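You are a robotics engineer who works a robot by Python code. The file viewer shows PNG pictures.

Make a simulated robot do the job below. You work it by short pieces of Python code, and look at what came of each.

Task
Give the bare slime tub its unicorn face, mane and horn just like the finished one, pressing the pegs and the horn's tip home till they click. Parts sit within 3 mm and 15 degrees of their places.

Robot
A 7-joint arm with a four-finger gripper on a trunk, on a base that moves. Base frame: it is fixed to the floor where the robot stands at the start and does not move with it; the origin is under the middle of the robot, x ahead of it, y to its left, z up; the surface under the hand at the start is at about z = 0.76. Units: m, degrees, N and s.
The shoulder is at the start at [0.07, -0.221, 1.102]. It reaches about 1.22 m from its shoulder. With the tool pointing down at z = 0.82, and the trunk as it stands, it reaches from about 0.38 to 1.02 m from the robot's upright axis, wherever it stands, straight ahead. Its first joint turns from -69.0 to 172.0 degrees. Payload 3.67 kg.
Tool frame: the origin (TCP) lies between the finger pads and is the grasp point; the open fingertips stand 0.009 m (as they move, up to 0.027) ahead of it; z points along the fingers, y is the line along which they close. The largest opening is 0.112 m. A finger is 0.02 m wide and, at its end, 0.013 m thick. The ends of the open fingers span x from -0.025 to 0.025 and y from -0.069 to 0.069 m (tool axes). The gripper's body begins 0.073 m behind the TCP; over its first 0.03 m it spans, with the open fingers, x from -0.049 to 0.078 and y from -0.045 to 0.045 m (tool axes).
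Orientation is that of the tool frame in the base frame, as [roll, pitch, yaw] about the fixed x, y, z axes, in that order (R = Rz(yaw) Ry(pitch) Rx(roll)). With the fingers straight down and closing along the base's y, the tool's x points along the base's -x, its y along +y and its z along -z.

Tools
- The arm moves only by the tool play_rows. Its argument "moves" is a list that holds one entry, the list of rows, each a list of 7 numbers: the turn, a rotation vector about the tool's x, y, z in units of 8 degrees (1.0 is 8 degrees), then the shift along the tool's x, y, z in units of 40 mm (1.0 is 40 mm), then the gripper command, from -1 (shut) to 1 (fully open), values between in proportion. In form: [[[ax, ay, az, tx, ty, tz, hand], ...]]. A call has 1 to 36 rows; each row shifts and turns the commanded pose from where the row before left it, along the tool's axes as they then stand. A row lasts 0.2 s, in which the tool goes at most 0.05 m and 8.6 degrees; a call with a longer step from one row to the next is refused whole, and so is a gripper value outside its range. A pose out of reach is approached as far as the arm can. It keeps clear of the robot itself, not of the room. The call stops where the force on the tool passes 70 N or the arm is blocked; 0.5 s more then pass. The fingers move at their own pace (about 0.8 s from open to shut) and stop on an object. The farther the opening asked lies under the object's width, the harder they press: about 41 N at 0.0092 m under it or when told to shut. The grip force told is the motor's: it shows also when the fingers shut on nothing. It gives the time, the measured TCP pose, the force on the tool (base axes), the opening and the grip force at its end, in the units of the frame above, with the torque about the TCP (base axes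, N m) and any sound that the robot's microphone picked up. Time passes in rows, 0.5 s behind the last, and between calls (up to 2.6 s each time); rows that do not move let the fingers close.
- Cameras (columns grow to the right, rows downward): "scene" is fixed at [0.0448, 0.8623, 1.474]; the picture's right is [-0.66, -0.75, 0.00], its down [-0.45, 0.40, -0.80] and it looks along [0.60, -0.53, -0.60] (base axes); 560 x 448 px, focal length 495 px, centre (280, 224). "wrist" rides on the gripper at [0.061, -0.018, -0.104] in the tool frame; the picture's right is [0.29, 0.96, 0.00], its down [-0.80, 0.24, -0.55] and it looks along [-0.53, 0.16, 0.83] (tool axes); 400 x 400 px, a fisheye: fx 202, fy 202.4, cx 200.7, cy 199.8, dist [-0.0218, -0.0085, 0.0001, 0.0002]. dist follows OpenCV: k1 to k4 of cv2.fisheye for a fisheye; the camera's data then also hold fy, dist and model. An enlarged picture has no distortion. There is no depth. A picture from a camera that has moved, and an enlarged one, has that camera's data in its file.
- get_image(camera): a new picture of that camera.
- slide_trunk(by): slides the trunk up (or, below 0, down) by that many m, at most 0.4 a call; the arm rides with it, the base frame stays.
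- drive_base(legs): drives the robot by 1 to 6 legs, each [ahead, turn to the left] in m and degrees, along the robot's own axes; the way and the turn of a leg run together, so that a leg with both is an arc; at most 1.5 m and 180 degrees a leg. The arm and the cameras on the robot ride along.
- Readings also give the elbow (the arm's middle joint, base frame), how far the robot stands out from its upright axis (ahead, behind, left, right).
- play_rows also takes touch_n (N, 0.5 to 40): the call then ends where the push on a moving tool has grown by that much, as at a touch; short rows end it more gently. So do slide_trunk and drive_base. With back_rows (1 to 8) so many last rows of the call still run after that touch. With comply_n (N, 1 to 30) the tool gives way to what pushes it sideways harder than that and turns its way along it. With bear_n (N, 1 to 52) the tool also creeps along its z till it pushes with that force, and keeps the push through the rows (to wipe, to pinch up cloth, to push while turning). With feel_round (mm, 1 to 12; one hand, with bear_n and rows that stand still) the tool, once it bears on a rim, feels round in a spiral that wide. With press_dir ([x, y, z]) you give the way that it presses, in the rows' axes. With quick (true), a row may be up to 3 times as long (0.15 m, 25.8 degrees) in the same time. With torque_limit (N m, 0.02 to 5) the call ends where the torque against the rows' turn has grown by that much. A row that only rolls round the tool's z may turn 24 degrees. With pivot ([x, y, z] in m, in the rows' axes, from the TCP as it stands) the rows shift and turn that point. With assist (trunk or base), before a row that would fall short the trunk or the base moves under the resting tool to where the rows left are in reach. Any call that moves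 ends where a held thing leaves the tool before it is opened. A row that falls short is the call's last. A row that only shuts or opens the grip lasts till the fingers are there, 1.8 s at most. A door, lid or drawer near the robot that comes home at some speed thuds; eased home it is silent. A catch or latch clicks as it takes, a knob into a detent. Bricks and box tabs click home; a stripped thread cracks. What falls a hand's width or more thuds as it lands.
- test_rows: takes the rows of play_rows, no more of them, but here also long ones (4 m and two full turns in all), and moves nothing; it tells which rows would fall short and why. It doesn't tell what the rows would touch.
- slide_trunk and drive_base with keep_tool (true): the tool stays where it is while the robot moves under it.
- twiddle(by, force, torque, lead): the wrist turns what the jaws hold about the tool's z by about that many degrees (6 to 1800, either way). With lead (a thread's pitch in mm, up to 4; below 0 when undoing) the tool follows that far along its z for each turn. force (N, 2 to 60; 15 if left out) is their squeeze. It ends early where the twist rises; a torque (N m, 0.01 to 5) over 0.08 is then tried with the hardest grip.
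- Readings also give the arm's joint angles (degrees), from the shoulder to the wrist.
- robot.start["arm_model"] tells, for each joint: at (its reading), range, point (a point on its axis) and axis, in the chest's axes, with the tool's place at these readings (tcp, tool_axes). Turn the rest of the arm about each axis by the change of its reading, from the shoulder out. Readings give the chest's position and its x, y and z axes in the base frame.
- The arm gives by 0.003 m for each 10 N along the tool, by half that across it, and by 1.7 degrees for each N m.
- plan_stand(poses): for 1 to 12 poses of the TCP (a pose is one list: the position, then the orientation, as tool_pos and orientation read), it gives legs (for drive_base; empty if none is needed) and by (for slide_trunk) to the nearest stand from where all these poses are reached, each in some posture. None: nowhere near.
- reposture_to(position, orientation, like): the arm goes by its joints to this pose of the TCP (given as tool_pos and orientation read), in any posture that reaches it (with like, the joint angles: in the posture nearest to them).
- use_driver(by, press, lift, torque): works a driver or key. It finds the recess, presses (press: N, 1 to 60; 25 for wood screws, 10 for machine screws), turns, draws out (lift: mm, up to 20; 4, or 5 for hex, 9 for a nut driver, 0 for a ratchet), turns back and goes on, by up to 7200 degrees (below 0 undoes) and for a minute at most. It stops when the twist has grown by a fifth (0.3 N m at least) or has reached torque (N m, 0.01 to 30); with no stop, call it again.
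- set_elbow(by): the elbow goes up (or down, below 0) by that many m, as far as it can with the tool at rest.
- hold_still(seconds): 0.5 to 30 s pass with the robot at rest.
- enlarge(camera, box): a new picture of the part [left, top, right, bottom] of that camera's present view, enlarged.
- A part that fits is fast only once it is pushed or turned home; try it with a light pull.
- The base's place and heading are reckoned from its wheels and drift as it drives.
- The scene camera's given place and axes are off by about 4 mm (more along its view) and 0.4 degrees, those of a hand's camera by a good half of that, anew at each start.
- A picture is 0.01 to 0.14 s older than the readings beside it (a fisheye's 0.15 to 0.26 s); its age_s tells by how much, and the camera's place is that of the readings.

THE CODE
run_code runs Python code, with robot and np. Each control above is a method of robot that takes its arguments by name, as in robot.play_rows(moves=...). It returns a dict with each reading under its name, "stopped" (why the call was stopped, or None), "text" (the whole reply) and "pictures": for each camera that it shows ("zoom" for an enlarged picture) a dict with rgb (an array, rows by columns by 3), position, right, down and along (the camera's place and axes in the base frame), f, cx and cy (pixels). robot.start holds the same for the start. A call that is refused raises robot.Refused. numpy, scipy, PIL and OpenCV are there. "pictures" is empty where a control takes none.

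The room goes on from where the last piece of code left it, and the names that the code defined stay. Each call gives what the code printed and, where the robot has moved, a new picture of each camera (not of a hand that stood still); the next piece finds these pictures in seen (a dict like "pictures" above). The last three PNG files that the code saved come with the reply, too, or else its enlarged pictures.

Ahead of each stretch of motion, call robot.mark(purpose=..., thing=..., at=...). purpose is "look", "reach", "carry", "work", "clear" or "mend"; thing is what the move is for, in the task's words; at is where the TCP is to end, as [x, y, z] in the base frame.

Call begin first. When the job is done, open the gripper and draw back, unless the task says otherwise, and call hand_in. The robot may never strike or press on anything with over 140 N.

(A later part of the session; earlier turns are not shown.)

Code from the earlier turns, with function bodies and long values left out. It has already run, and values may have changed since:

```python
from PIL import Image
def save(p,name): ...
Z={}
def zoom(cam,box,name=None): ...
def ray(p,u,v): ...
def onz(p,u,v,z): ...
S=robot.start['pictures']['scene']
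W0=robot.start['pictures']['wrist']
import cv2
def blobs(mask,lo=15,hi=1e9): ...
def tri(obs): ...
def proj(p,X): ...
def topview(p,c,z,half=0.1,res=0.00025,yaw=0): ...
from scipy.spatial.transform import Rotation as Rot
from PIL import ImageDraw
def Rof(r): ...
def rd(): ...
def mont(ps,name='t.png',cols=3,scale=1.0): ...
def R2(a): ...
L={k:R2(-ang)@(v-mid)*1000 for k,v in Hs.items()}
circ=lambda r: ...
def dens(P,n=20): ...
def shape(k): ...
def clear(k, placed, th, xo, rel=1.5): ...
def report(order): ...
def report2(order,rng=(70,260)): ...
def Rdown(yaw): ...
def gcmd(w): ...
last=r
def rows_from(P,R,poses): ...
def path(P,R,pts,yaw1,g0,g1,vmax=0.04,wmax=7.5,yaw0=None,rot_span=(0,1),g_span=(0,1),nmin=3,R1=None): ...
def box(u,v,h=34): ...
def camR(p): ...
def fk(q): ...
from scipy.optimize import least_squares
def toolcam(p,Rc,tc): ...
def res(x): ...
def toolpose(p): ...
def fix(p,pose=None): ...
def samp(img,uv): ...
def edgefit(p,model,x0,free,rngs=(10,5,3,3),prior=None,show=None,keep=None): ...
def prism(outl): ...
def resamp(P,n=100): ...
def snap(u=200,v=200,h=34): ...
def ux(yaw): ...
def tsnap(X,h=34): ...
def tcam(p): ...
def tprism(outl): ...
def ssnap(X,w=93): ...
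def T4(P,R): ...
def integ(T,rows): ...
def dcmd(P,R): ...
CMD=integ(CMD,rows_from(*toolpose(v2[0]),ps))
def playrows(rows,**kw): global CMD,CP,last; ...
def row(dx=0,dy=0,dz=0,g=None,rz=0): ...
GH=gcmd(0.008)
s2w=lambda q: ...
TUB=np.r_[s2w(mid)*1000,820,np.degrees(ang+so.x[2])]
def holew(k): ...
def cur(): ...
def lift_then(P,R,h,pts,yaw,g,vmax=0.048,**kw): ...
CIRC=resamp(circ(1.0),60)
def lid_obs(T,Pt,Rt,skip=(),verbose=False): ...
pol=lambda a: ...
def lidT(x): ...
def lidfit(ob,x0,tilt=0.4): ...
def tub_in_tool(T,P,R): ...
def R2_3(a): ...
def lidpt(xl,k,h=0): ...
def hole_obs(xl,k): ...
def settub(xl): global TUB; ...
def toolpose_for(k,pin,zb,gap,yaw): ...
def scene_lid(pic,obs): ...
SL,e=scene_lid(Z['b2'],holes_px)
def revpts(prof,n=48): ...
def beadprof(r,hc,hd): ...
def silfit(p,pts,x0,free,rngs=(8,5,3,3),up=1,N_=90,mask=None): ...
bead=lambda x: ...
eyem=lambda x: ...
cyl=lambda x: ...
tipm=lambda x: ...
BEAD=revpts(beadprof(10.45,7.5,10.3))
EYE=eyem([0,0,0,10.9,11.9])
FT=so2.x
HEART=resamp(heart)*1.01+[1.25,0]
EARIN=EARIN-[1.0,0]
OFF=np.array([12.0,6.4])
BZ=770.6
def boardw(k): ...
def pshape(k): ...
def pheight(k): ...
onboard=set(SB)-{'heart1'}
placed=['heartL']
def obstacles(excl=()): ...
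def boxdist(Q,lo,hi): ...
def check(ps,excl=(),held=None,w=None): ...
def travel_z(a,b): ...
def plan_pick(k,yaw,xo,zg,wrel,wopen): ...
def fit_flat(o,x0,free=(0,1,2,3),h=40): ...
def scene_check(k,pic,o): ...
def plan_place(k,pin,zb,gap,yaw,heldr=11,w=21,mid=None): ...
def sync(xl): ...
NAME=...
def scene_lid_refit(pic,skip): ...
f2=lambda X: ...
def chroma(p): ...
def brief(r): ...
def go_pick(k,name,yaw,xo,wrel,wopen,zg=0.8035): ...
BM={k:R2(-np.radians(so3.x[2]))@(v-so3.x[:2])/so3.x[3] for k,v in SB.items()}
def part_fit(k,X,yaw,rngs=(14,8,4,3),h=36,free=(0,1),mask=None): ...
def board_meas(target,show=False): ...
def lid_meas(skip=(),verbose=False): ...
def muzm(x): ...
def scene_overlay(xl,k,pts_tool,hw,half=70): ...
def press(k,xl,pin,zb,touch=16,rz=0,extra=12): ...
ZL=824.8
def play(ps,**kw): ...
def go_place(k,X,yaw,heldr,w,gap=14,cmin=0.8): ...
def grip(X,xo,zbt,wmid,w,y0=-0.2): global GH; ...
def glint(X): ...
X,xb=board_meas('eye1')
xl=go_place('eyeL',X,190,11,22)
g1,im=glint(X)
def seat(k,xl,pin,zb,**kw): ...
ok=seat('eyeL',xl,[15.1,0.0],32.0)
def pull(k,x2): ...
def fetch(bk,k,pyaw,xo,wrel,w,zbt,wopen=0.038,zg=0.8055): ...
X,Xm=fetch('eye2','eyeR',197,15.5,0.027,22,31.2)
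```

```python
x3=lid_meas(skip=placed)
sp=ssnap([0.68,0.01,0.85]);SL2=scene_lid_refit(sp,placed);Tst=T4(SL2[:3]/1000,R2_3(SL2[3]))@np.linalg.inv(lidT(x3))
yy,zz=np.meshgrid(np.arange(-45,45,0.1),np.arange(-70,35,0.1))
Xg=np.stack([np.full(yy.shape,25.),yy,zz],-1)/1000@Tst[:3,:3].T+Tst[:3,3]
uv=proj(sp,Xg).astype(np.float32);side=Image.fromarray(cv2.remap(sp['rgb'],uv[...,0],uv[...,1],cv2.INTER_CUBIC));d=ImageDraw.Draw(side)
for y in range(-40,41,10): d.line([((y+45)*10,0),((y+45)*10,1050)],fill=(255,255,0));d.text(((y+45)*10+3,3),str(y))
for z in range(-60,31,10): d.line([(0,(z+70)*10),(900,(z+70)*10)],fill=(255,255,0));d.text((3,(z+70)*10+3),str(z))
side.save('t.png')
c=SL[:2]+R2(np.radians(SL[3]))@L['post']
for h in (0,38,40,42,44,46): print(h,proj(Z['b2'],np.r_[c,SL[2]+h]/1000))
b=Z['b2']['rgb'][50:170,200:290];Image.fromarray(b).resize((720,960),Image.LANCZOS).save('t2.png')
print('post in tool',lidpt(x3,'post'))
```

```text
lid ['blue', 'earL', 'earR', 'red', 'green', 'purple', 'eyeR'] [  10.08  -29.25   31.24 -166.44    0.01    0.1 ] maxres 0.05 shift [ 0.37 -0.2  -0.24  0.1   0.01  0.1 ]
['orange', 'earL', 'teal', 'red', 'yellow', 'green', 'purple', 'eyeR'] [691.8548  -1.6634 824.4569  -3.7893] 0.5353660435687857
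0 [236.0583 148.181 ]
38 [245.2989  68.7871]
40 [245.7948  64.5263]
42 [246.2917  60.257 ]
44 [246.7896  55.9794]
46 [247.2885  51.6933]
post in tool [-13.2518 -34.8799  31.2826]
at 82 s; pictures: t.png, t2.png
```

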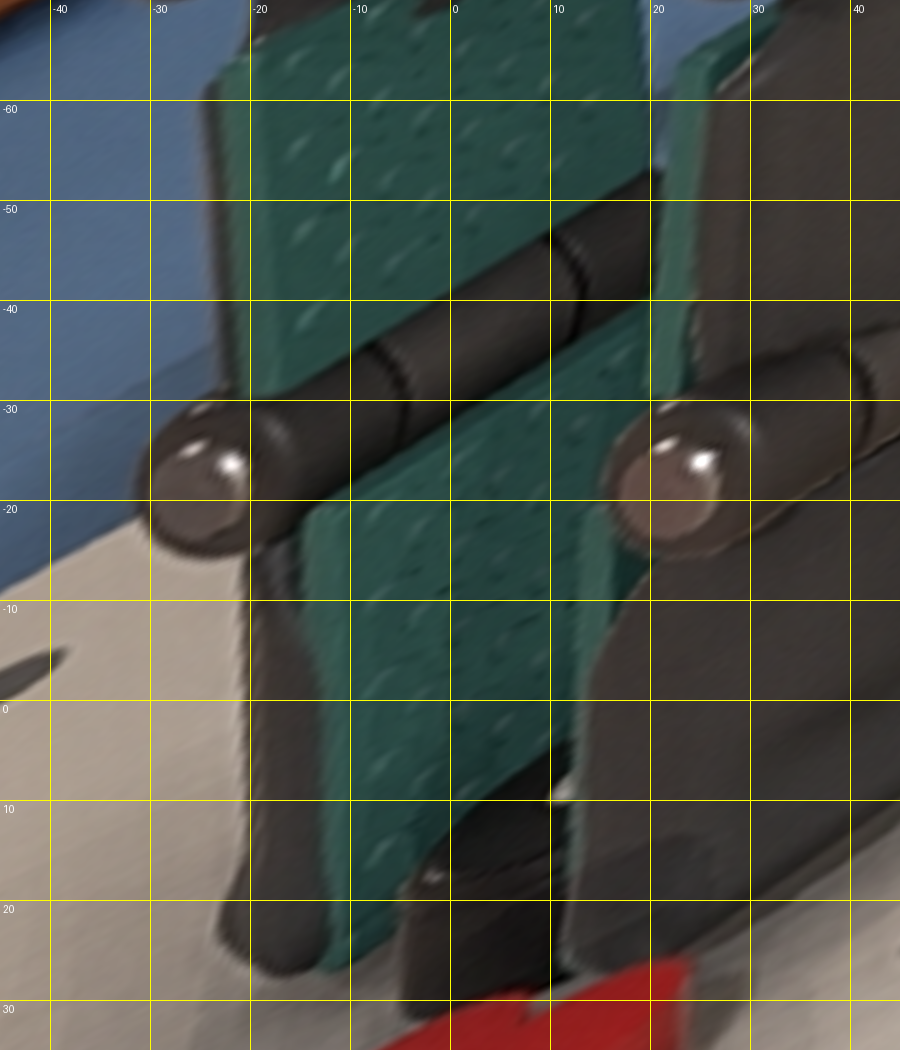

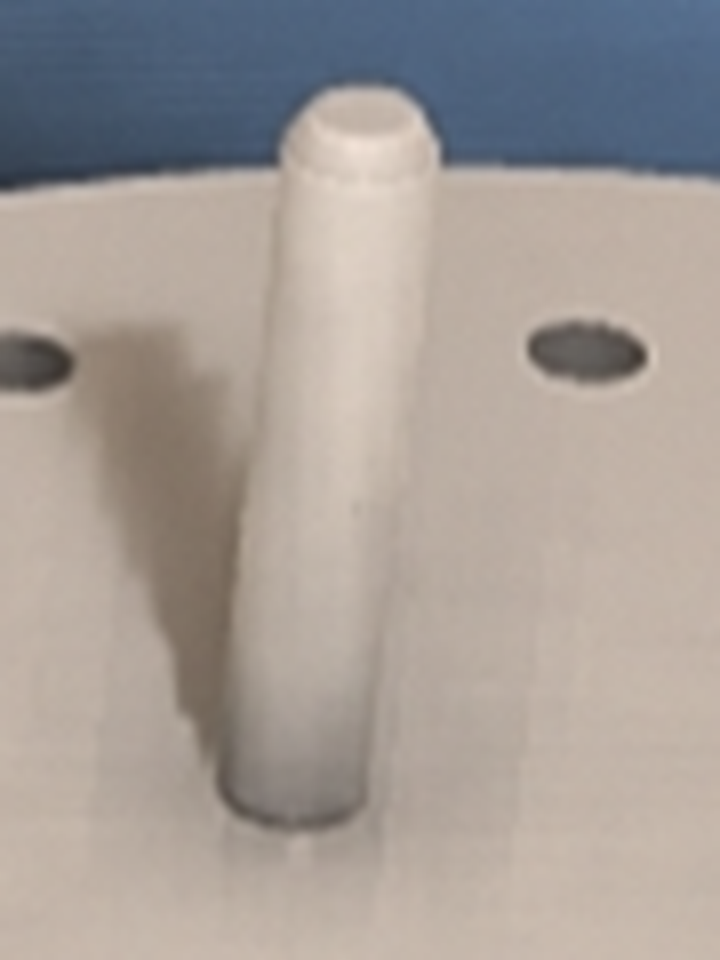

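```python
hornh=[40]
def obstacles(excl=()):
    O={}
    def col(Q,z0,z1): return np.vstack([np.c_[Q,np.full(len(Q),z)] for z in np.linspace(z0,z1,max(2,int((z1-z0)/4)+1))])
    for k in onboard:
        if k not in excl: O['b_'+k]=col(pshape(k)[::2]@R2(np.radians(17.1)).T+boardw(k)*1000,BZ,BZ+pheight(k))
    for k in placed:
        if k not in excl and k in L: O['t_'+k]=col(pshape(k)[::2]@R2(np.radians(TUB[3])).T+holew(k)*1000,TUB[2],TUB[2]+pheight(k))
    if 'post' not in excl: O['post']=col(circ(4)[::4]+holew('post')*1000,TUB[2],TUB[2]+40)
    fc=FT[:2]+OFF+[0,1]
    O['fin']=np.vstack([col(circ(86)+fc,770,836)]+[col(circ(r_)+fc,850,855) for r_ in (80,65,50,35,20)])
    O['finhorn']=col(circ(17)[::4]+fc+24*ux(15.6),835,905)
    return O
def check(ps,excl=(),held=None,w=None):
    O=obstacles(excl);P,R=cur();seq=[(P,R,ps[0][2])]+list(ps);worst={}
    for (p0,r0,g0),(p1,r1,g1) in zip(seq[:-1],seq[1:]):
        for f in (0.25,0.5,0.75,1):
            p=p0+(p1-p0)*f;r_=r0@Rot.from_rotvec(Rot.from_matrix(r0.T@r1).as_rotvec()*f).as_matrix()
            hw=(w if w else (g1+1)*56)/2
            for k,Q in O.items():
                if np.linalg.norm(Q[0,:2]-p[:2]*1000)>260: continue
                q=(Q-p*1000)@r_;qa=np.c_[abs(q[:,0]),abs(q[:,1]),q[:,2]]
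                d=min(boxdist(qa,[5,hw,-14],[25,hw+13.5,27]).min(),boxdist(qa,[4,hw,-75],[26,hw+21,-14]).min(),boxdist(q,[-50,-46,-200],[90,46,-73]).min())
                if held is not None:
                    dr=np.hypot(q[:,0]-held[0],q[:,1])-held[1];dz=np.maximum(q[:,2]-40,10-q[:,2])
                    d=min(d,np.where((dr<0)&(dz<0),np.maximum(dr,dz),np.hypot(np.maximum(dr,0),np.maximum(dz,0))).min())
                worst[k]=min(worst.get(k,99),d)
    print('   clearance',{k:round(float(v),1) for k,v in sorted(worst.items(),key=lambda kv:kv[1])[:5]})
    return min(worst.values())
def plan_pick(k,yaw,xo,zg,wrel,wopen):
    P,R=cur();tgt=np.r_[boardw(k)-xo/1000*ux(yaw),zg];zt=travel_z(P,tgt)
    up=[(P,R,gcmd(wrel)),(P+[0,0,0.008],R,gcmd(wrel))]
    ps=up+path(up[-1][0],R,[[P[0],P[1],zt],[tgt[0],tgt[1],zt],tgt],yaw,gcmd(wrel),gcmd(wopen),vmax=0.048,rot_span=(0.15,0.8),g_span=(0.2,0.5))
    print('rows',len(ps),'zt',zt,robot.test_rows(moves=[rows_from(P,R,ps)])['text'])
    return ps,tgt,check(ps,excl=(k,placed[-1]))
X,Xm=fetch('eye2','eyeR',197,15.5,0.027,22,31.2)
g0,im=glint(X);onboard.discard('eye2')
xl=go_place('eyeR',X,163,11,22,gap=13)
g1,im=glint(X)
mont([im,Image.fromarray(ssnap([0.68,0,0.83])['rgb']).resize((1000,800),Image.LANCZOS)])
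```

```text
rows 24 zt 0.945 every row is in reach
   clearance {'post': 3.6, 't_heartL': 6.5, 't_muzzle': 23.5, 'b_orange': 25.1, 'b_yring': 36.8}
t 83.2 pos [0.7077, 0.0358, 0.8571] ori [179.9, 0.1, -170.1] F [0.0, 0.4, -0.2] open 0.0267 grip 0.3 stop 
    mean force: [0.96, -0.19, -0.39]
   cam-pose [708.4  35.5 855.1] [ 179.87    0.02 -170.26] actual-cmd [ 0.8  -1.05 -1.22] [ 0.13  0.   -0.26]
t 88.4 pos [0.6336, 0.738, 0.8053] ori [-179.9, 0.3, -163.2] F [0.4, 0.7, 0.5] open 0.0379 grip 0.1 stop 
    heard: pop
   cam-pose [631.6 738.5 804.3] [-179.9     0.19 -163.23] actual-cmd [-0.34 -0.32 -1.22] [-0.04 -0.21 -0.23]
   board ['green', 'orange', 'yring', 'heart2', 'ear2', 'muzzle'] res 0.11 shift [-0.89  1.08 -1.87 -0.33 -0.13  0.03]
   target [15.59  0.81 33.55] 0.57 map [15.79  0.86 33.55]
   correct [0.09 1.01 2.35]
t 89.0 pos [0.6316, 0.739, 0.8032] ori [-179.8, 0.2, -163.2] F [-0.3, 0.0, 2.3] open 0.0223 grip 40.9 stop 
   cam-pose [631.2 738.2 803.5] [-179.89    0.11 -163.17] actual-cmd [-0.34 -1.56  0.33] [-0.07 -0.14 -0.17]
   board ['orange', 'eye1', 'yring', 'heart2', 'ear2', 'muzzle'] res 0.14 shift [-1.07  1.79 -0.74 -0.3  -0.13  0.07]
   target [15.34  0.3  32.32] 0.6 map [15.43  0.56 32.32]
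   glint [14.97 -0.3  19.92  0.    4.  ] 1.0
rows 24 zt 0.95 every row is in reach
   clearance {'post': 6.5, 't_heartR': 9.9, 't_eyeL': 18.5, 't_muzzle': 22.9, 'b_orange': 34.1}
t 94.2 pos [0.7031, -0.026, 0.8691] ori [-180.0, 0.0, 162.8] F [0.2, 0.3, -0.4] open 0.0223 grip 40.8 stop 
   cam-pose [702.8 -26.9 868.5] [179.98  -0.08 162.88] actual-cmd [-1.25 -2.13 -1.6 ] [ 0.05  0.07 -0.12]
   lid ['teal', 'yellow', 'purple'] [  8.16  28.06  46.19 168.41  -0.05   0.04] maxres 0.05 shift [-1.84 -1.3   0.87  1.96 -0.05  0.04]
   hole in tool [14.49 -0.8  46.21]
   glint [14.89 -0.34 19.92  0.    4.03] 1.0
at 94 s; pictures: scene, wrist, t.png
```

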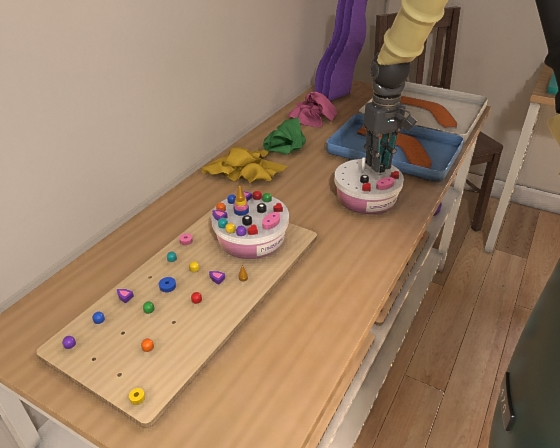

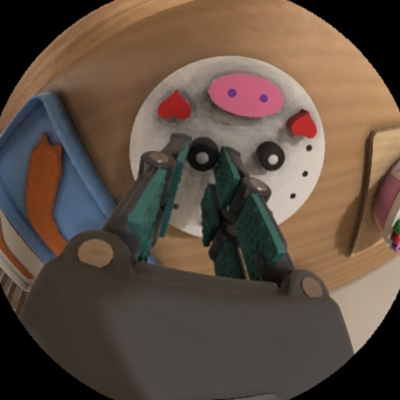

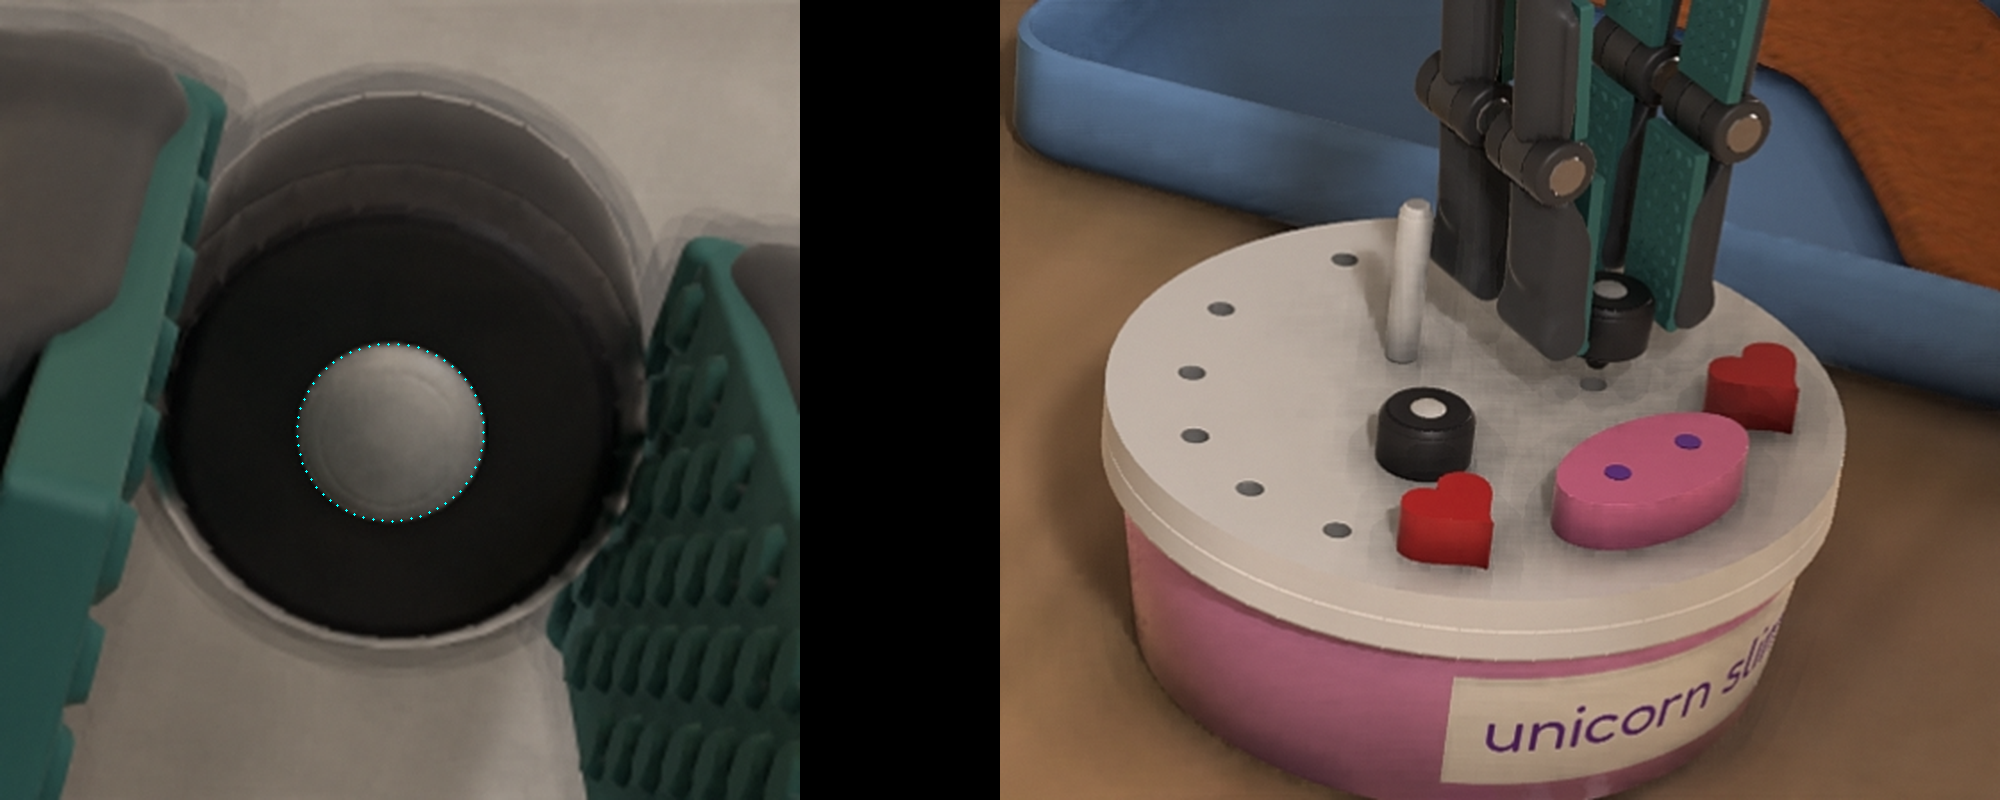

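```python
sp=ssnap([0.68,0,0.83]);SL2=scene_lid_refit(sp,placed);SL=SL2.copy()
settub(xl);TUB[2]=ZL
ims=[]
def muztop(x): return [np.c_[(o@R2(np.radians(x[3])).T)+x[:2],np.full(len(o),x[2])]/1000 for o in (CIRC[::2]*3+[0,11],CIRC[::2]*3-[0,11])]
def scene_part(k,sp,SLx):
    c=SLx[:2]+R2(np.radians(SLx[3]))@L[k];z=SLx[2]+12
    if k.startswith('heart'): x,e,fr,im=edgefit(sp,prism(HEART),[*c,z,SLx[3],1],[0,1,3],rngs=(5,3,2))
    elif k.startswith('ear'): x,e,fr,im=edgefit(sp,prism(EARIN),[*c,z,SLx[3],1],[0,1,3],rngs=(5,3,2))
    elif k=='muzzle': x,e,fr,im=edgefit(sp,muztop,[*c,z,SLx[3]],[0,1,3],rngs=(5,3,2))
    else:
        M=EYE if k.startswith('eye') else BEAD
        x,e,fr,im=silfit(sp if k.startswith('eye') else chroma(sp),lambda x:M,[*c,SLx[2]],[0,1],rngs=(5,3,2));x=np.r_[x,SLx[3]]
    d=x[:2]-c;v=c-S['position'][:2]*1000;dist=np.linalg.norm(v);v/=dist
    print('  ',k,'sideways %.2f'%(d[1]*v[0]-d[0]*v[1]),'raised %.2f'%(d@v*(S['position'][2]*1000-z)/dist),'yaw %.1f'%(x[3]-SLx[3]),'fit',round(fr,2))
for k in placed: scene_part(k,sp,SL2)
print('finished tub for comparison')
for k in placed: scene_part(k,Z['a2'],np.r_[FT[:2],834,FT[2]])
p=tsnap(lidpt(xl,'eyeL',6),30);p2=tsnap(lidpt(xl,'heartL',6),25)
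mont([Image.fromarray(p['rgb']).resize((600,600)),Image.fromarray(p2['rgb']).resize((600,600)),Image.fromarray(sp['rgb'][190:340,180:330]).resize((600,600),Image.LANCZOS)])
```

```text
['blue', 'eyeR'] [697.3528 -10.9175 819.2536  -5.2807] 4.7919002099661157e-11
   heartL sideways 0.93 raised 0.07 yaw 1.1 fit 0.74
   heartR sideways -0.19 raised 0.23 yaw -0.1 fit 0.88
   muzzle sideways 0.30 raised 0.19 yaw -0.7 fit 1.0
   eyeL sideways 0.67 raised 0.15 yaw 0.0 fit 0.9
finished tub for comparison
   heartL sideways 0.04 raised 0.09 yaw 0.9 fit 0.79
   heartR sideways -0.10 raised 0.23 yaw 0.6 fit 0.81
   muzzle sideways -0.08 raised 0.38 yaw -0.1 fit 1.0
   eyeL sideways 0.00 raised 0.19 yaw 0.0 fit 0.98
at 94 s; pictures: t.png
```

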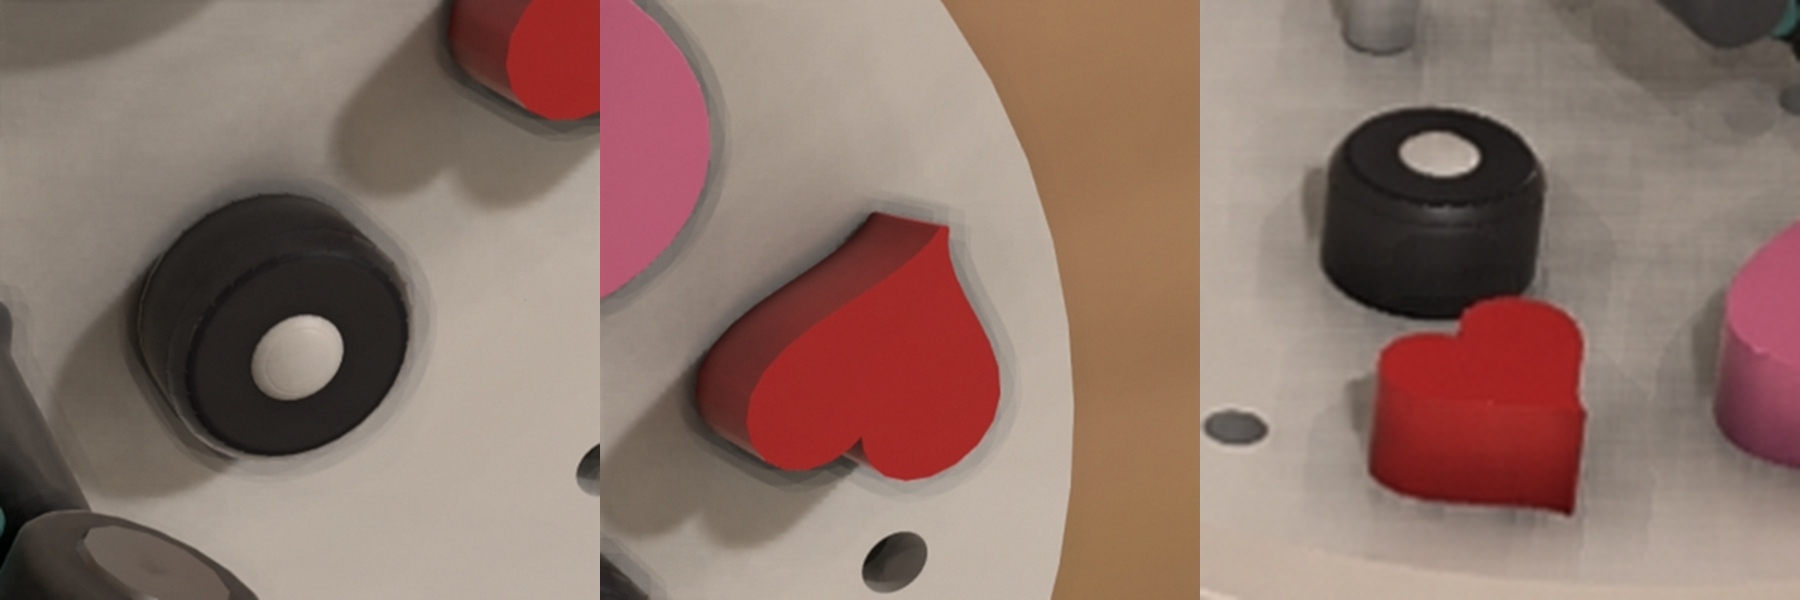

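```python
SL[2]=823.5;SL[:2]=onz(sp,*proj(sp,np.r_[SL2[:3]]/1000),0.8235)[:2]*1000
for i in range(2): SL=scene_lid_refit(sp,placed)
for k in placed: scene_part(k,sp,SL)
def placed_fit(k,xl,rngs):
    X=lidpt(xl,k);yaw=xl[3]
    p=tcam(tsnap(X-[0,0,8],34 if k=='muzzle' else 26));pc=chroma(p)
    if k.startswith('eye'): h=12.2;x,e,fr,im=edgefit(p,tprism(CIRC),[X[0],X[1],X[2]-h,0,4.0],[0,1],rngs=rngs)
    elif k.startswith('heart'): h=12.2;x,e,fr,im=edgefit(p,tprism(HEART),[X[0],X[1],X[2]-h,yaw,1],[0,1,3],rngs=rngs);fr+=0.15
    elif k.startswith('ear'): h=12.2;x,e,fr,im=edgefit(pc,tprism(EARIN),[X[0],X[1],X[2]-h,yaw,1],[0,1,3],rngs=rngs)
    elif k=='muzzle': h=12.2;x,e,fr,im=edgefit(pc,muzm,[X[0],X[1],X[2]-h,yaw,0.992,0,3,11],[0,1,3],rngs=rngs)
    else: h=7;x,e,fr,im=silfit(pc,lambda x:BEAD,X,[0,1],rngs=rngs,up=-1);x=x-[0,0,h]
    return p,proj(p,x[:3]/1000),h,fr,im
def lid_meas(skip=(),show=False):
    P,R=cur();x0=tub_in_tool(TUB,P,R);xl=x0.copy()
    ob,pics=lid_obs(TUB,P,R,skip=skip);ob={k:(v[0],np.array(v[1:]),0) for k,v in ob.items()}
    def fit(ob,xl):
        ob=dict(ob)
        while True:
            def f(x):
                o=[]
                for k,(p,uv,h) in ob.items():
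                    X=lidpt(x,k,h)/1000;o+=list((proj(p,X)-uv)/p['f']*np.dot(X-p['position'],p['along'])*1000/(0.07 if h==0 else 0.22))
                return np.r_[o,x[4]/0.3,x[5]/0.3,(x[2]-x0[2])/2.5,(x[3]-x0[3])/2]
            s=least_squares(f,xl,loss='soft_l1');e=np.linalg.norm(s.fun[:-4].reshape(-1,2),axis=1)
            if e.max()<4 or len(ob)<=3: return s.x,ob,e
            ob.pop(list(ob)[int(e.argmax())])
    if len(ob)>=2: xl,ob,e=fit(ob,xl)
    ims=[]
    if len(ob)<6:
        for rngs in ((18,10,5,3),(5,3,3)):
            o2=dict(ob);ims=[]
            for k in placed:
                if k not in L: continue
                uv=proj(tcam(W0),lidpt(xl,k,8)/1000)
                if not(30<uv[0]<370 and 25<uv[1]<240): continue
                try: p,uv,h,fr,im=placed_fit(k,xl,rngs)
                except Exception as ex: continue
                if fr>0.75: o2[k]=(p,uv,h);ims.append(im.resize((300,300)))
            xl,o2,e=fit(o2,xl)
        ob=o2
    if show and ims: mont(ims,cols=5)
    print('   lid',{k:round(float(v*(0.07 if ob[k][2]==0 else 0.22)),2) for k,v in zip(ob,e)},xl.round(2),'shift',(xl-x0).round(2))
    return xl
xl=lid_meas(skip=placed+['eyeR'],show=True);print(lidpt(xl,'eyeR'))
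```

```text
['orange', 'blue', 'earL', 'teal', 'yellow', 'purple', 'eyeR'] [693.6449  -5.4302 822.9799  -5.697 ] 0.6526016554768717
['orange', 'blue', 'earL', 'teal', 'yellow', 'purple', 'eyeR'] [693.5647  -5.3291 823.0586  -5.697 ] 0.6504473459196447
   heartL sideways 0.15 raised 0.43 yaw 1.6 fit 0.74
   heartR sideways -0.03 raised 0.61 yaw 0.3 fit 0.89
   muzzle sideways 0.00 raised 0.68 yaw -0.1 fit 1.0
   eyeL sideways 0.11 raised 0.43 yaw 0.0 fit 0.92
   lid {'teal': 0.05, 'yellow': 0.05, 'purple': 0.02, 'heartL': 0.25, 'muzzle': 0.02, 'eyeL': 0.46} [  8.13  28.13  46.15 168.41   0.08   0.11] shift [-0.03  0.07  0.83  0.    0.08  0.11]
[14.4607 -0.7289 46.1017]
at 94 s; pictures: t.png
```

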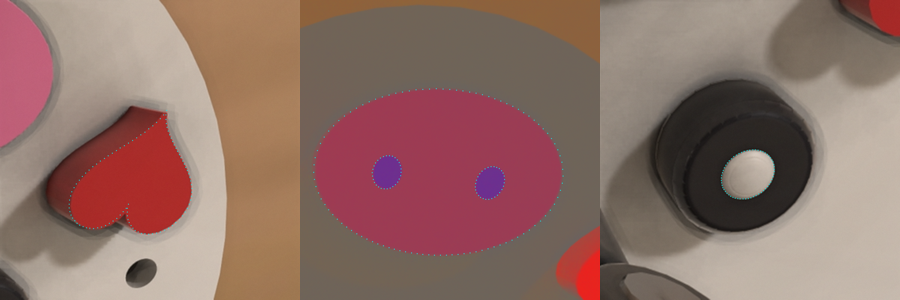

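```python
ok=seat('eyeR',xl,[15.3,-0.3],31.8);print(ok)
save(ssnap([0.68,0,0.83]),'t.png')
```

```text
press: shift -0.84 -0.43 to home 14.3
t 96.1 pos [0.7055, -0.0265, 0.8634] ori [-180.0, 0.1, 162.9] F [0.8, -0.2, 3.6] open 0.0223 grip 40.9 stop stopped in row 7: the force on the tool changed by as much as was asked; th
   cam-pose [705.7 -26.6 862.9] [179.98  -0.09 162.86] actual-cmd [ 1.05 -1.19 18.25] [ 0.05  0.08 -0.14]
   lid {'teal': 0.02, 'yellow': 0.01, 'purple': 0.02, 'heartL': 0.18, 'muzzle': 0.03, 'eyeL': 0.4} [  9.95  27.37  37.89 168.42   0.17  -0.04] shift [ 0.98 -1.19  6.04  0.01  0.17 -0.04]
   hole in tool [16.28 -1.49 37.81] went 8.29
False
at 96 s; pictures: scene, wrist, t.png
```

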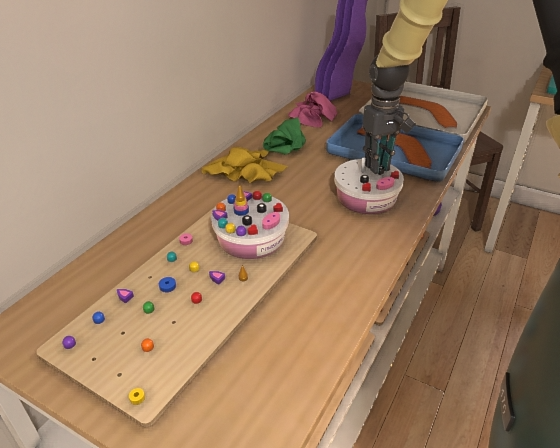

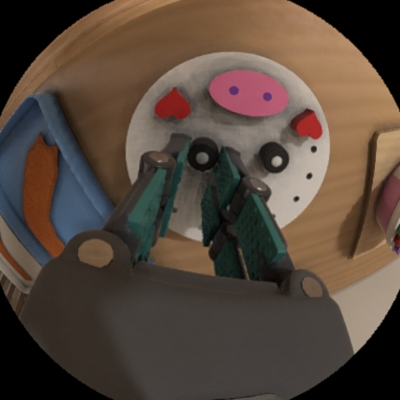

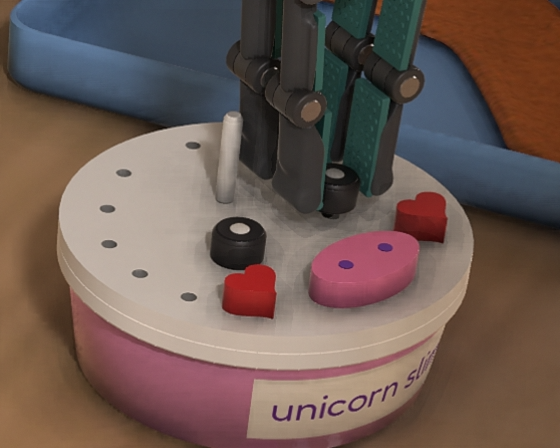

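```python
g2,im=glint(X)
x2=lid_meas(skip=placed+['eyeR']);h=lidpt(x2,'eyeR');pin=np.array([15.3,-0.3])+(g2[:2]-g1[:2]);print(h,pin)
P,R=cur();robot.mark(purpose='mend',thing=NAME['eyeR'],at=[float(P[0]),float(P[1]),float(P[2]+0.002)])
playrows([row(dz=-2.5,g=GH),row(*(h[:2]-pin),-0.5,GH),row(g=GH)])
xl=lid_meas(skip=placed+['eyeR']);print(lidpt(xl,'eyeR'));g2,im=glint(X)
save(ssnap([0.68,0,0.83]),'t.png')
```

```text
glint [14.89 -0.35 19.92  0.    4.04] 1.0
   lid {'teal': 0.03, 'yellow': 0.01, 'purple': 0.03, 'heartL': 0.19, 'muzzle': 0.06, 'eyeL': 0.4} [  9.97  27.35  37.88 168.43   0.17  -0.03] shift [ 1.   -1.2   0.49  0.01  0.17 -0.03]
[16.3114 -1.5033 37.7998] [15.3012 -0.3074]
t 96.8 pos [0.7036, -0.0257, 0.8641] ori [-180.0, 0.0, 162.8] F [-0.4, -0.7, -0.1] open 0.0223 grip 40.5 stop 
   cam-pose [704.2 -28.  863.6] [179.96  -0.11 162.92] actual-cmd [ 0.84 -1.75 -1.6 ] [ 0.07  0.09 -0.08]
   lid {'teal': 0.03, 'yellow': 0.03, 'purple': 0.04, 'heartL': 0.13, 'muzzle': 0.02, 'eyeL': 0.42} [  8.94  28.24  39.26 168.41   0.16  -0.01] shift [ 0.98 -1.52 -1.13 -0.01  0.16 -0.01]
[15.2689 -0.6201 39.1813]
   glint [14.9  -0.34 19.92  0.    4.03] 1.0
at 97 s; pictures: scene, wrist, t.png
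```

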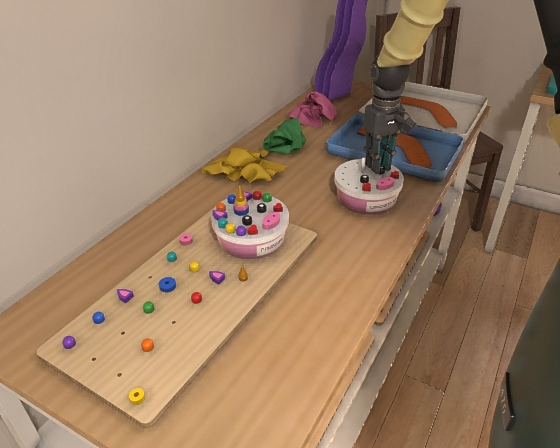

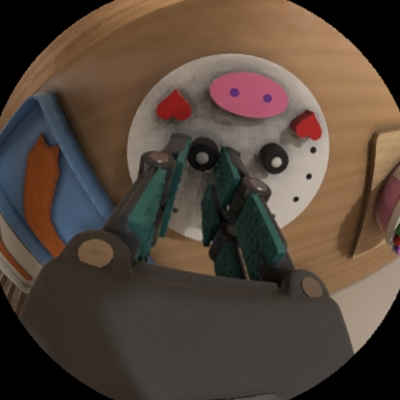

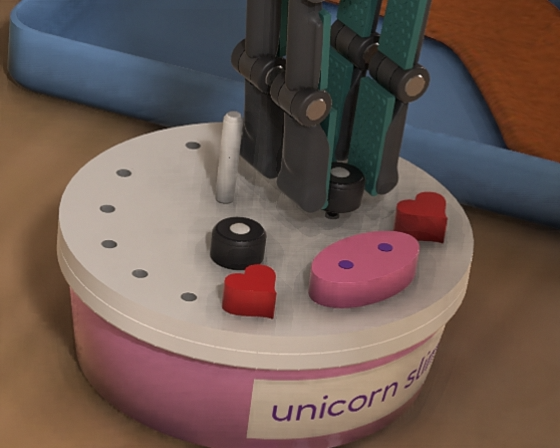

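```python
ok=seat('eyeR',xl,[15.3,-0.3],31.8);print(ok)
save(ssnap([0.68,0,0.83]),'t.png')
```

```text
press: shift -0.03 -0.32 to home 7.4
t 99.1 pos [0.7037, -0.0271, 0.8565] ori [-179.8, -0.1, 162.9] F [1.0, -1.1, 3.2] open 0.0223 grip 40.5 stop stopped in row 9: the force on the tool changed by as much as was asked; th
   cam-pose [703.  -27.3 857.1] [-179.68   -0.08  162.99] actual-cmd [-0.33 -0.69 12.44] [-0.29  0.17 -0.01]
   lid {'teal': 0.03, 'yellow': 0.02, 'purple': 0.02, 'heartL': 0.26, 'muzzle': 0.02, 'eyeL': 0.3} [  8.98  28.6   30.95 168.49   0.    -0.01] shift [ 0.01  0.04 -0.93  0.09  0.   -0.01]
   hole in tool [15.35 -0.25 30.95] went 8.23
False
at 99 s; pictures: scene, wrist, t.png
```

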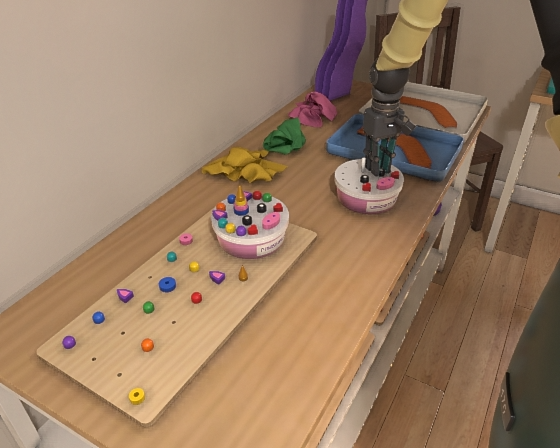

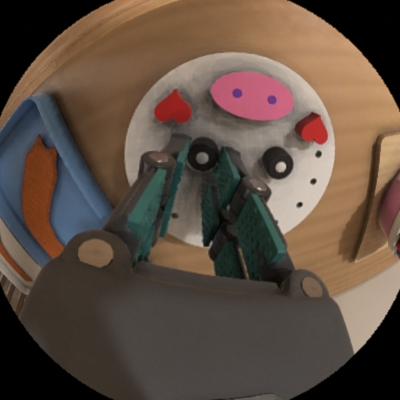

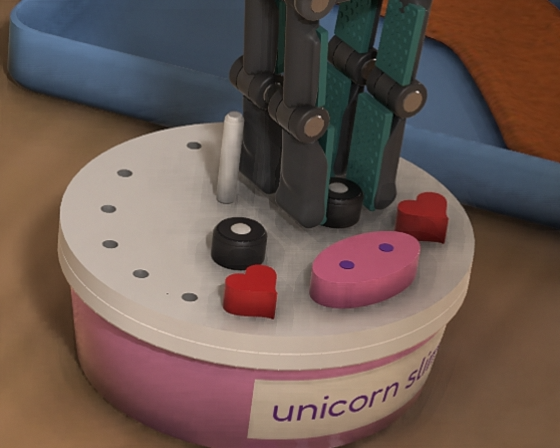

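```python
x2=lid_meas(skip=placed+['eyeR'])
pull('eyeR',x2)
```

```text
lid {'teal': 0.04, 'yellow': 0.06, 'purple': 0.04, 'heartL': 0.26, 'muzzle': 0.03, 'eyeL': 0.31} [  8.98  28.55  30.85 168.48   0.02  -0.03] shift [ 0.01 -0.01  0.4   0.07  0.02 -0.03]
t 99.7 pos [0.7041, -0.0275, 0.8588] ori [-179.8, 0.0, 162.9] F [0.7, -2.2, 0.5] open 0.0223 grip 40.9 stop 
    mean force: [0.28, -0.88, 0.91]
   cam-pose [703.1 -27.2 856.2] [-179.73   -0.06  162.92] actual-cmd [-0.17 -0.68 -1.3 ] [-0.24  0.14 -0.08]
   lid {'teal': 0.05, 'yellow': 0.05, 'purple': 0.02, 'heartL': 0.26, 'muzzle': 0.03, 'eyeL': 0.35} [  8.56  28.72  31.67 168.52   0.     0.07] shift [-0.41  0.16 -0.97  0.11  0.    0.07]
   PULL 2.2 mm: mean force [0.28, -0.88, 0.91] lid moved in tool 0.82
at 100 s; pictures: scene, wrist, 725_zoom.png, 726_zoom.png, 727_zoom.png
```

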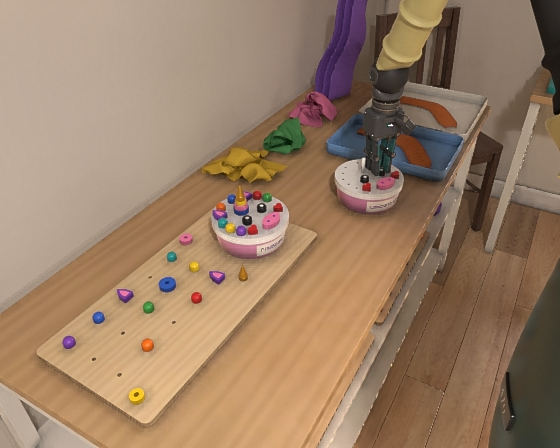

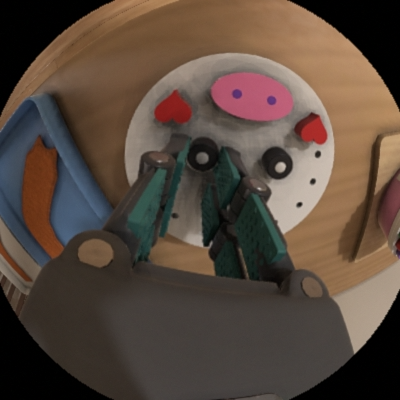

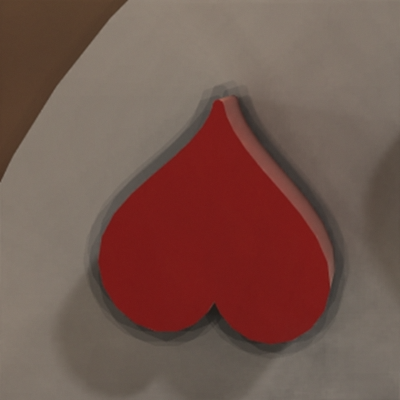

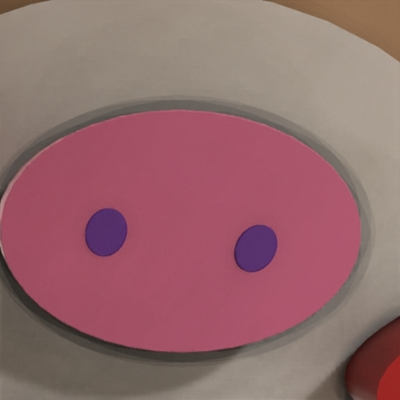

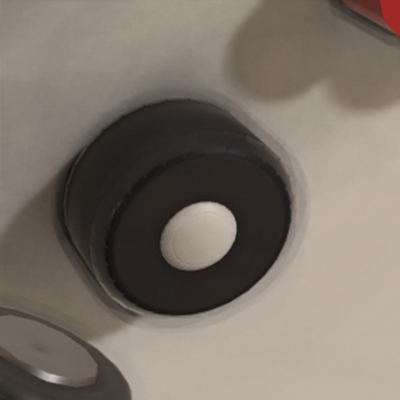

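```python
def relift(k,h=10):
    P,R=cur();robot.mark(purpose='work',thing=NAME[k],at=[float(P[0]),float(P[1]),float(P[2]+h/1000)])
    playrows([row(dz=-h*0.5,g=GH),row(dz=-h*0.5,g=GH),row(g=GH)])
    xl=lid_meas(skip=placed+[k]);print('   hole in tool',lidpt(xl,k).round(2));return xl
xl=relift('eyeR')
ok=seat('eyeR',xl,[15.3,-0.25],31.0,touch=22,extra=15);print(ok)
save(ssnap([0.68,0,0.83]),'t.png')
```

```text
t 100.4 pos [0.7032, -0.0276, 0.8667] ori [-179.9, -0.1, 162.9] F [1.3, 1.7, -0.2] open 0.0223 grip 40.9 stop 
   cam-pose [702.7 -28.2 868.1] [-179.78   -0.16  162.86] actual-cmd [-0.61 -1.6   1.87] [-0.16  0.21 -0.14]
   lid {'earR': 0.01, 'teal': 0.03, 'yellow': 0.04, 'purple': 0.06, 'heartL': 0.15, 'muzzle': 0.04, 'eyeL': 0.53} [  8.23  28.98  38.32 168.59  -0.33  -0.04] shift [-0.33  0.26 -3.07  0.07 -0.33 -0.04]
   hole in tool [14.65  0.14 38.49]
   press: shift -0.65 0.39 to home 7.5
t 103.3 pos [0.7034, -0.0257, 0.8565] ori [-179.5, 0.0, 163.0] F [-0.5, -0.4, 5.2] open 0.0223 grip 40.5 stop stopped in row 12: the force on the tool changed by as much as was asked; t
    heard: snap
   cam-pose [703.3 -27.5 855.2] [-179.48   -0.01  163.03] actual-cmd [-0.75 -1.1  14.6 ] [-0.49  0.16  0.03]
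   lid {'teal': 0.03, 'yellow': 0.06, 'purple': 0.04, 'heartL': 0.27, 'muzzle': 0.03, 'eyeL': 0.33} [  8.9   28.76  30.63 168.55   0.01  -0.09] shift [ 0.02  0.17 -0.2  -0.04  0.01 -0.09]
   hole in tool [15.3  -0.08 30.63] went 7.86
t 104.0 pos [0.7033, -0.0257, 0.8566] ori [-179.7, 0.2, 163.1] F [0.1, -0.5, -0.7] open 0.0223 grip 40.9 stop 
    mean force: [0.38, -1.17, -1.24]
   cam-pose [704.2 -26.7 856.7] [-179.72    0.1   163.02] actual-cmd [ 0.18 -0.36 -0.4 ] [-0.29 -0.02  0.02]
   lid {'teal': 0.03, 'yellow': 0.01, 'purple': 0.03, 'heartL': 0.21, 'muzzle': 0.03, 'eyeL': 0.3} [  8.97  28.85  30.88 168.55   0.05   0.07] shift [ 0.09  0.26 -1.45 -0.04  0.05  0.07]
   PULL 2.2 mm: mean force [0.38, -1.17, -1.24] lid moved in tool 0.21
True
at 104 s; pictures: scene, wrist, t.png
```

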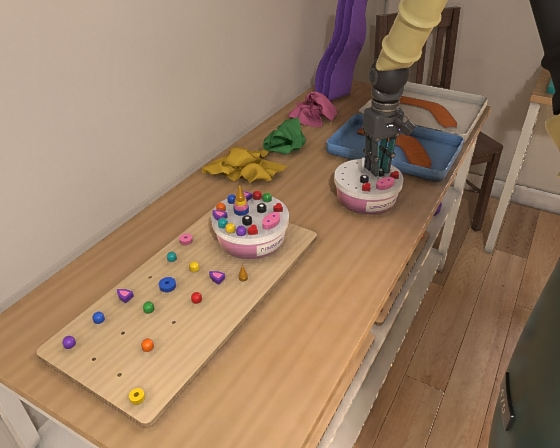

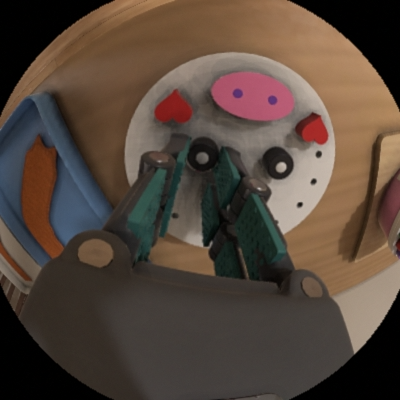

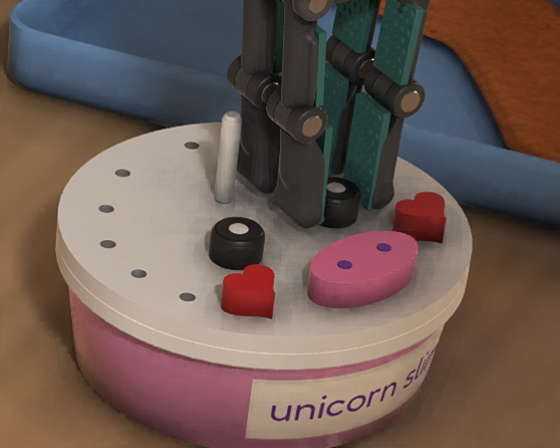

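```python
placed.append('eyeR')
def release(k,wrel,steps=(3,6,10,13,12)):
    global GO
    P,R=cur();GO=gcmd(wrel);T0=TUB.copy()
    ps=[(P,R,GO)]+[(P+[0,0,h/1000],R,GO) for h in np.cumsum(steps)]
    c=check(ps,excl=(k,));assert c>0.3
    robot.mark(purpose='clear',thing=NAME[k],at=ps[-1][0].tolist())
    playrows(rows_from(P,R,ps))
    sp=ssnap([0.68,0,0.83]);return sp
sp0=ssnap([0.68,0,0.83]);SL=scene_lid_refit(sp0,placed)
sp=release('eyeR',0.0275)
scene_lid_refit(sp,placed)
xl=lid_meas(skip=placed)
save(sp,'t.png')
```

```text
['orange', 'blue', 'earL', 'teal', 'yellow', 'purple'] [695.1496  -6.4737 821.7836  -5.7368] 0.20851925828026197
   clearance {'post': 2.4, 't_heartR': 7.4, 't_eyeL': 14.7, 't_muzzle': 23.3, 't_heartL': 41.3}
t 106.1 pos [0.7032, -0.0262, 0.9027] ori [-179.7, 0.2, 163.1] F [0.3, -0.5, -0.1] open 0.0271 grip 0.1 stop 
    heard: pop
   cam-pose [702.9 -26.6 901.2] [-179.69   -0.01  163.11] actual-cmd [-1.13 -0.25  1.18] [-0.29  0.1   0.11]
['yellow', 'purple'] [697.2281  -4.4261 820.938   -3.2419] 1.3699263945454732e-11
   lid {'earR': 0.03, 'teal': 0.05, 'yellow': 0.01, 'purple': 0.08, 'heartL': 0.07, 'heartR': 0.03, 'muzzle': 0.03, 'eyeL': 0.46, 'eyeR': 0.35} [  8.39  33.1   73.85 166.44  -0.39   0.2 ] shift [-0.58  4.25 -1.37 -2.1  -0.39  0.2 ]
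at 106 s; pictures: scene, wrist, t.png
```

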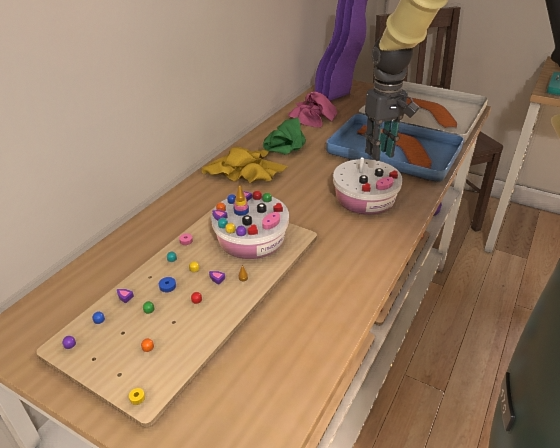

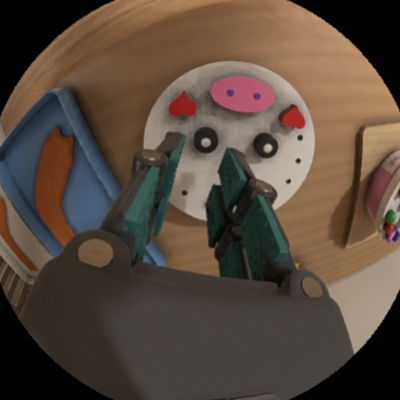

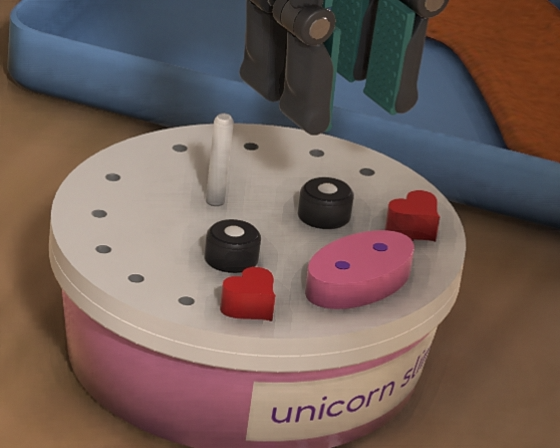

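```python
settub(xl);TUB[2]=ZL
SL=np.r_[SL[0]+0.5,SL[1]+3.5,SL[2],-3.6]
for i in range(3): SL=scene_lid_refit(sp,placed)
print(SL[:2]+(823.5-SL[2])*np.array([-0.99,1.33]))
for k in placed: scene_part(k,sp,SL)
def shape(k): return circ(4) if k=='post' else pshape(k)
def clear(k,pl,th,xo,rel=2.5,thick=13.5):
    Rm=R2(np.radians(th));P=shape(k)@Rm+[xo,0]
    m=(abs(P[:,0])>=5)&(abs(P[:,0])<=25)
    y1,y0=P[m,1].max(),P[m,1].min();yc=(y1+y0)/2;w=y1-y0;best=(99,'')
    for q in pl:
        if q==k: continue
        Q=(shape(q)+L[q]-L[k])@Rm+[xo,-yc];ax=abs(Q[:,0]);ay=abs(Q[:,1])
        dx=np.maximum(5-ax,ax-25);dy=np.maximum(w/2-ay,ay-(w/2+rel+thick+(6 if q=='post' else 0)))
        d=np.where((dx<0)&(dy<0),np.maximum(dx,dy),np.hypot(np.maximum(dx,0),np.maximum(dy,0))).min()
        best=min(best,(round(float(d),1),q))
    return best
for k in ('eyeR','eyeL','heartR','heartL'):
    for xo in (0,16,19):
        for rel in (3,11):
            cs=[(clear(k,placed+['post'],th,xo,rel),th) for th in range(0,360,4)]
            cs.sort(reverse=True);good=sorted(th for c,th in cs if c[0]>2)
            print(k,xo,rel,cs[0],good)
```

```text
['orange', 'blue', 'earL', 'earR', 'teal', 'red', 'yellow', 'green', 'purple'] [693.8134  -0.6167 823.9864  -3.4745] 0.5411567931020613
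['orange', 'blue', 'earL', 'earR', 'teal', 'red', 'yellow', 'green', 'purple'] [693.8345  -0.6518 823.9624  -3.471 ] 0.5417923079530738
['orange', 'blue', 'earL', 'earR', 'teal', 'red', 'yellow', 'green', 'purple'] [693.8603  -0.6848 823.9354  -3.4739] 0.5468311550026783
[694.2913  -1.2639]
   heartL sideways 0.25 raised 0.43 yaw 1.4 fit 0.72
   heartR sideways 0.10 raised 0.52 yaw 0.0 fit 0.92
   muzzle sideways 0.15 raised 0.66 yaw -0.0 fit 1.0
   eyeL sideways 0.23 raised 0.43 yaw 0.0 fit 0.94
   eyeR sideways -0.25 raised 0.62 yaw 0.0 fit 0.98
eyeR 0 3 ((0.5, 'muzzle'), 220) []
eyeR 0 11 ((-1.1, 'heartR'), 188) []
eyeR 16 3 ((5.2, 'eyeL'), 216) [152, 212, 216, 220]
eyeR 16 11 ((1.2, 'eyeL'), 208) []
eyeR 19 3 ((5.2, 'eyeL'), 216) [148, 152, 156, 212, 216, 220]
eyeR 19 11 ((0.5, 'heartR'), 152) []
eyeL 0 3 ((0.5, 'muzzle'), 320) []
eyeL 0 11 ((-1.1, 'heartL'), 352) []
eyeL 16 3 ((5.2, 'eyeR'), 144) [140, 144, 148, 208]
eyeL 16 11 ((1.2, 'eyeR'), 152) []
eyeL 19 3 ((5.2, 'eyeR'), 144) [140, 144, 148, 204, 208, 212]
eyeL 19 11 ((0.5, 'heartL'), 208) []
heartR 0 3 ((-0.4, 'eyeR'), 300) []
heartR 0 11 ((-4.3, 'eyeR'), 304) []
heartR 16 3 ((8.1, 'eyeR'), 76) [60, 64, 68, 72, 76, 80, 84, 88]
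heartR 16 11 ((8.1, 'eyeR'), 76) [60, 64, 68, 72, 76, 80, 84, 88]
heartR 19 3 ((11.1, 'eyeR'), 76) [52, 56, 60, 64, 68, 72, 76, 80, 84, 88, 92, 96]
heartR 19 11 ((11.1, 'eyeR'), 76) [56, 60, 64, 68, 72, 76, 80, 84, 88, 92]
heartL 0 3 ((-0.4, 'eyeL'), 240) []
heartL 0 11 ((-4.3, 'eyeL'), 236) []
heartL 16 3 ((8.1, 'eyeL'), 284) [272, 276, 280, 284, 288, 292, 296, 300]
heartL 16 11 ((8.1, 'eyeL'), 284) [272, 276, 280, 284, 288, 292, 296, 300]
heartL 19 3 ((11.1, 'eyeL'), 284) [264, 268, 272, 276, 280, 284, 288, 292, 296, 300, 304, 308]
heartL 19 11 ((11.1, 'eyeL'), 284) [268, 272, 276, 280, 284, 288, 292, 296, 300, 304]
at 106 s; pictures: none, as the robot has not moved
```

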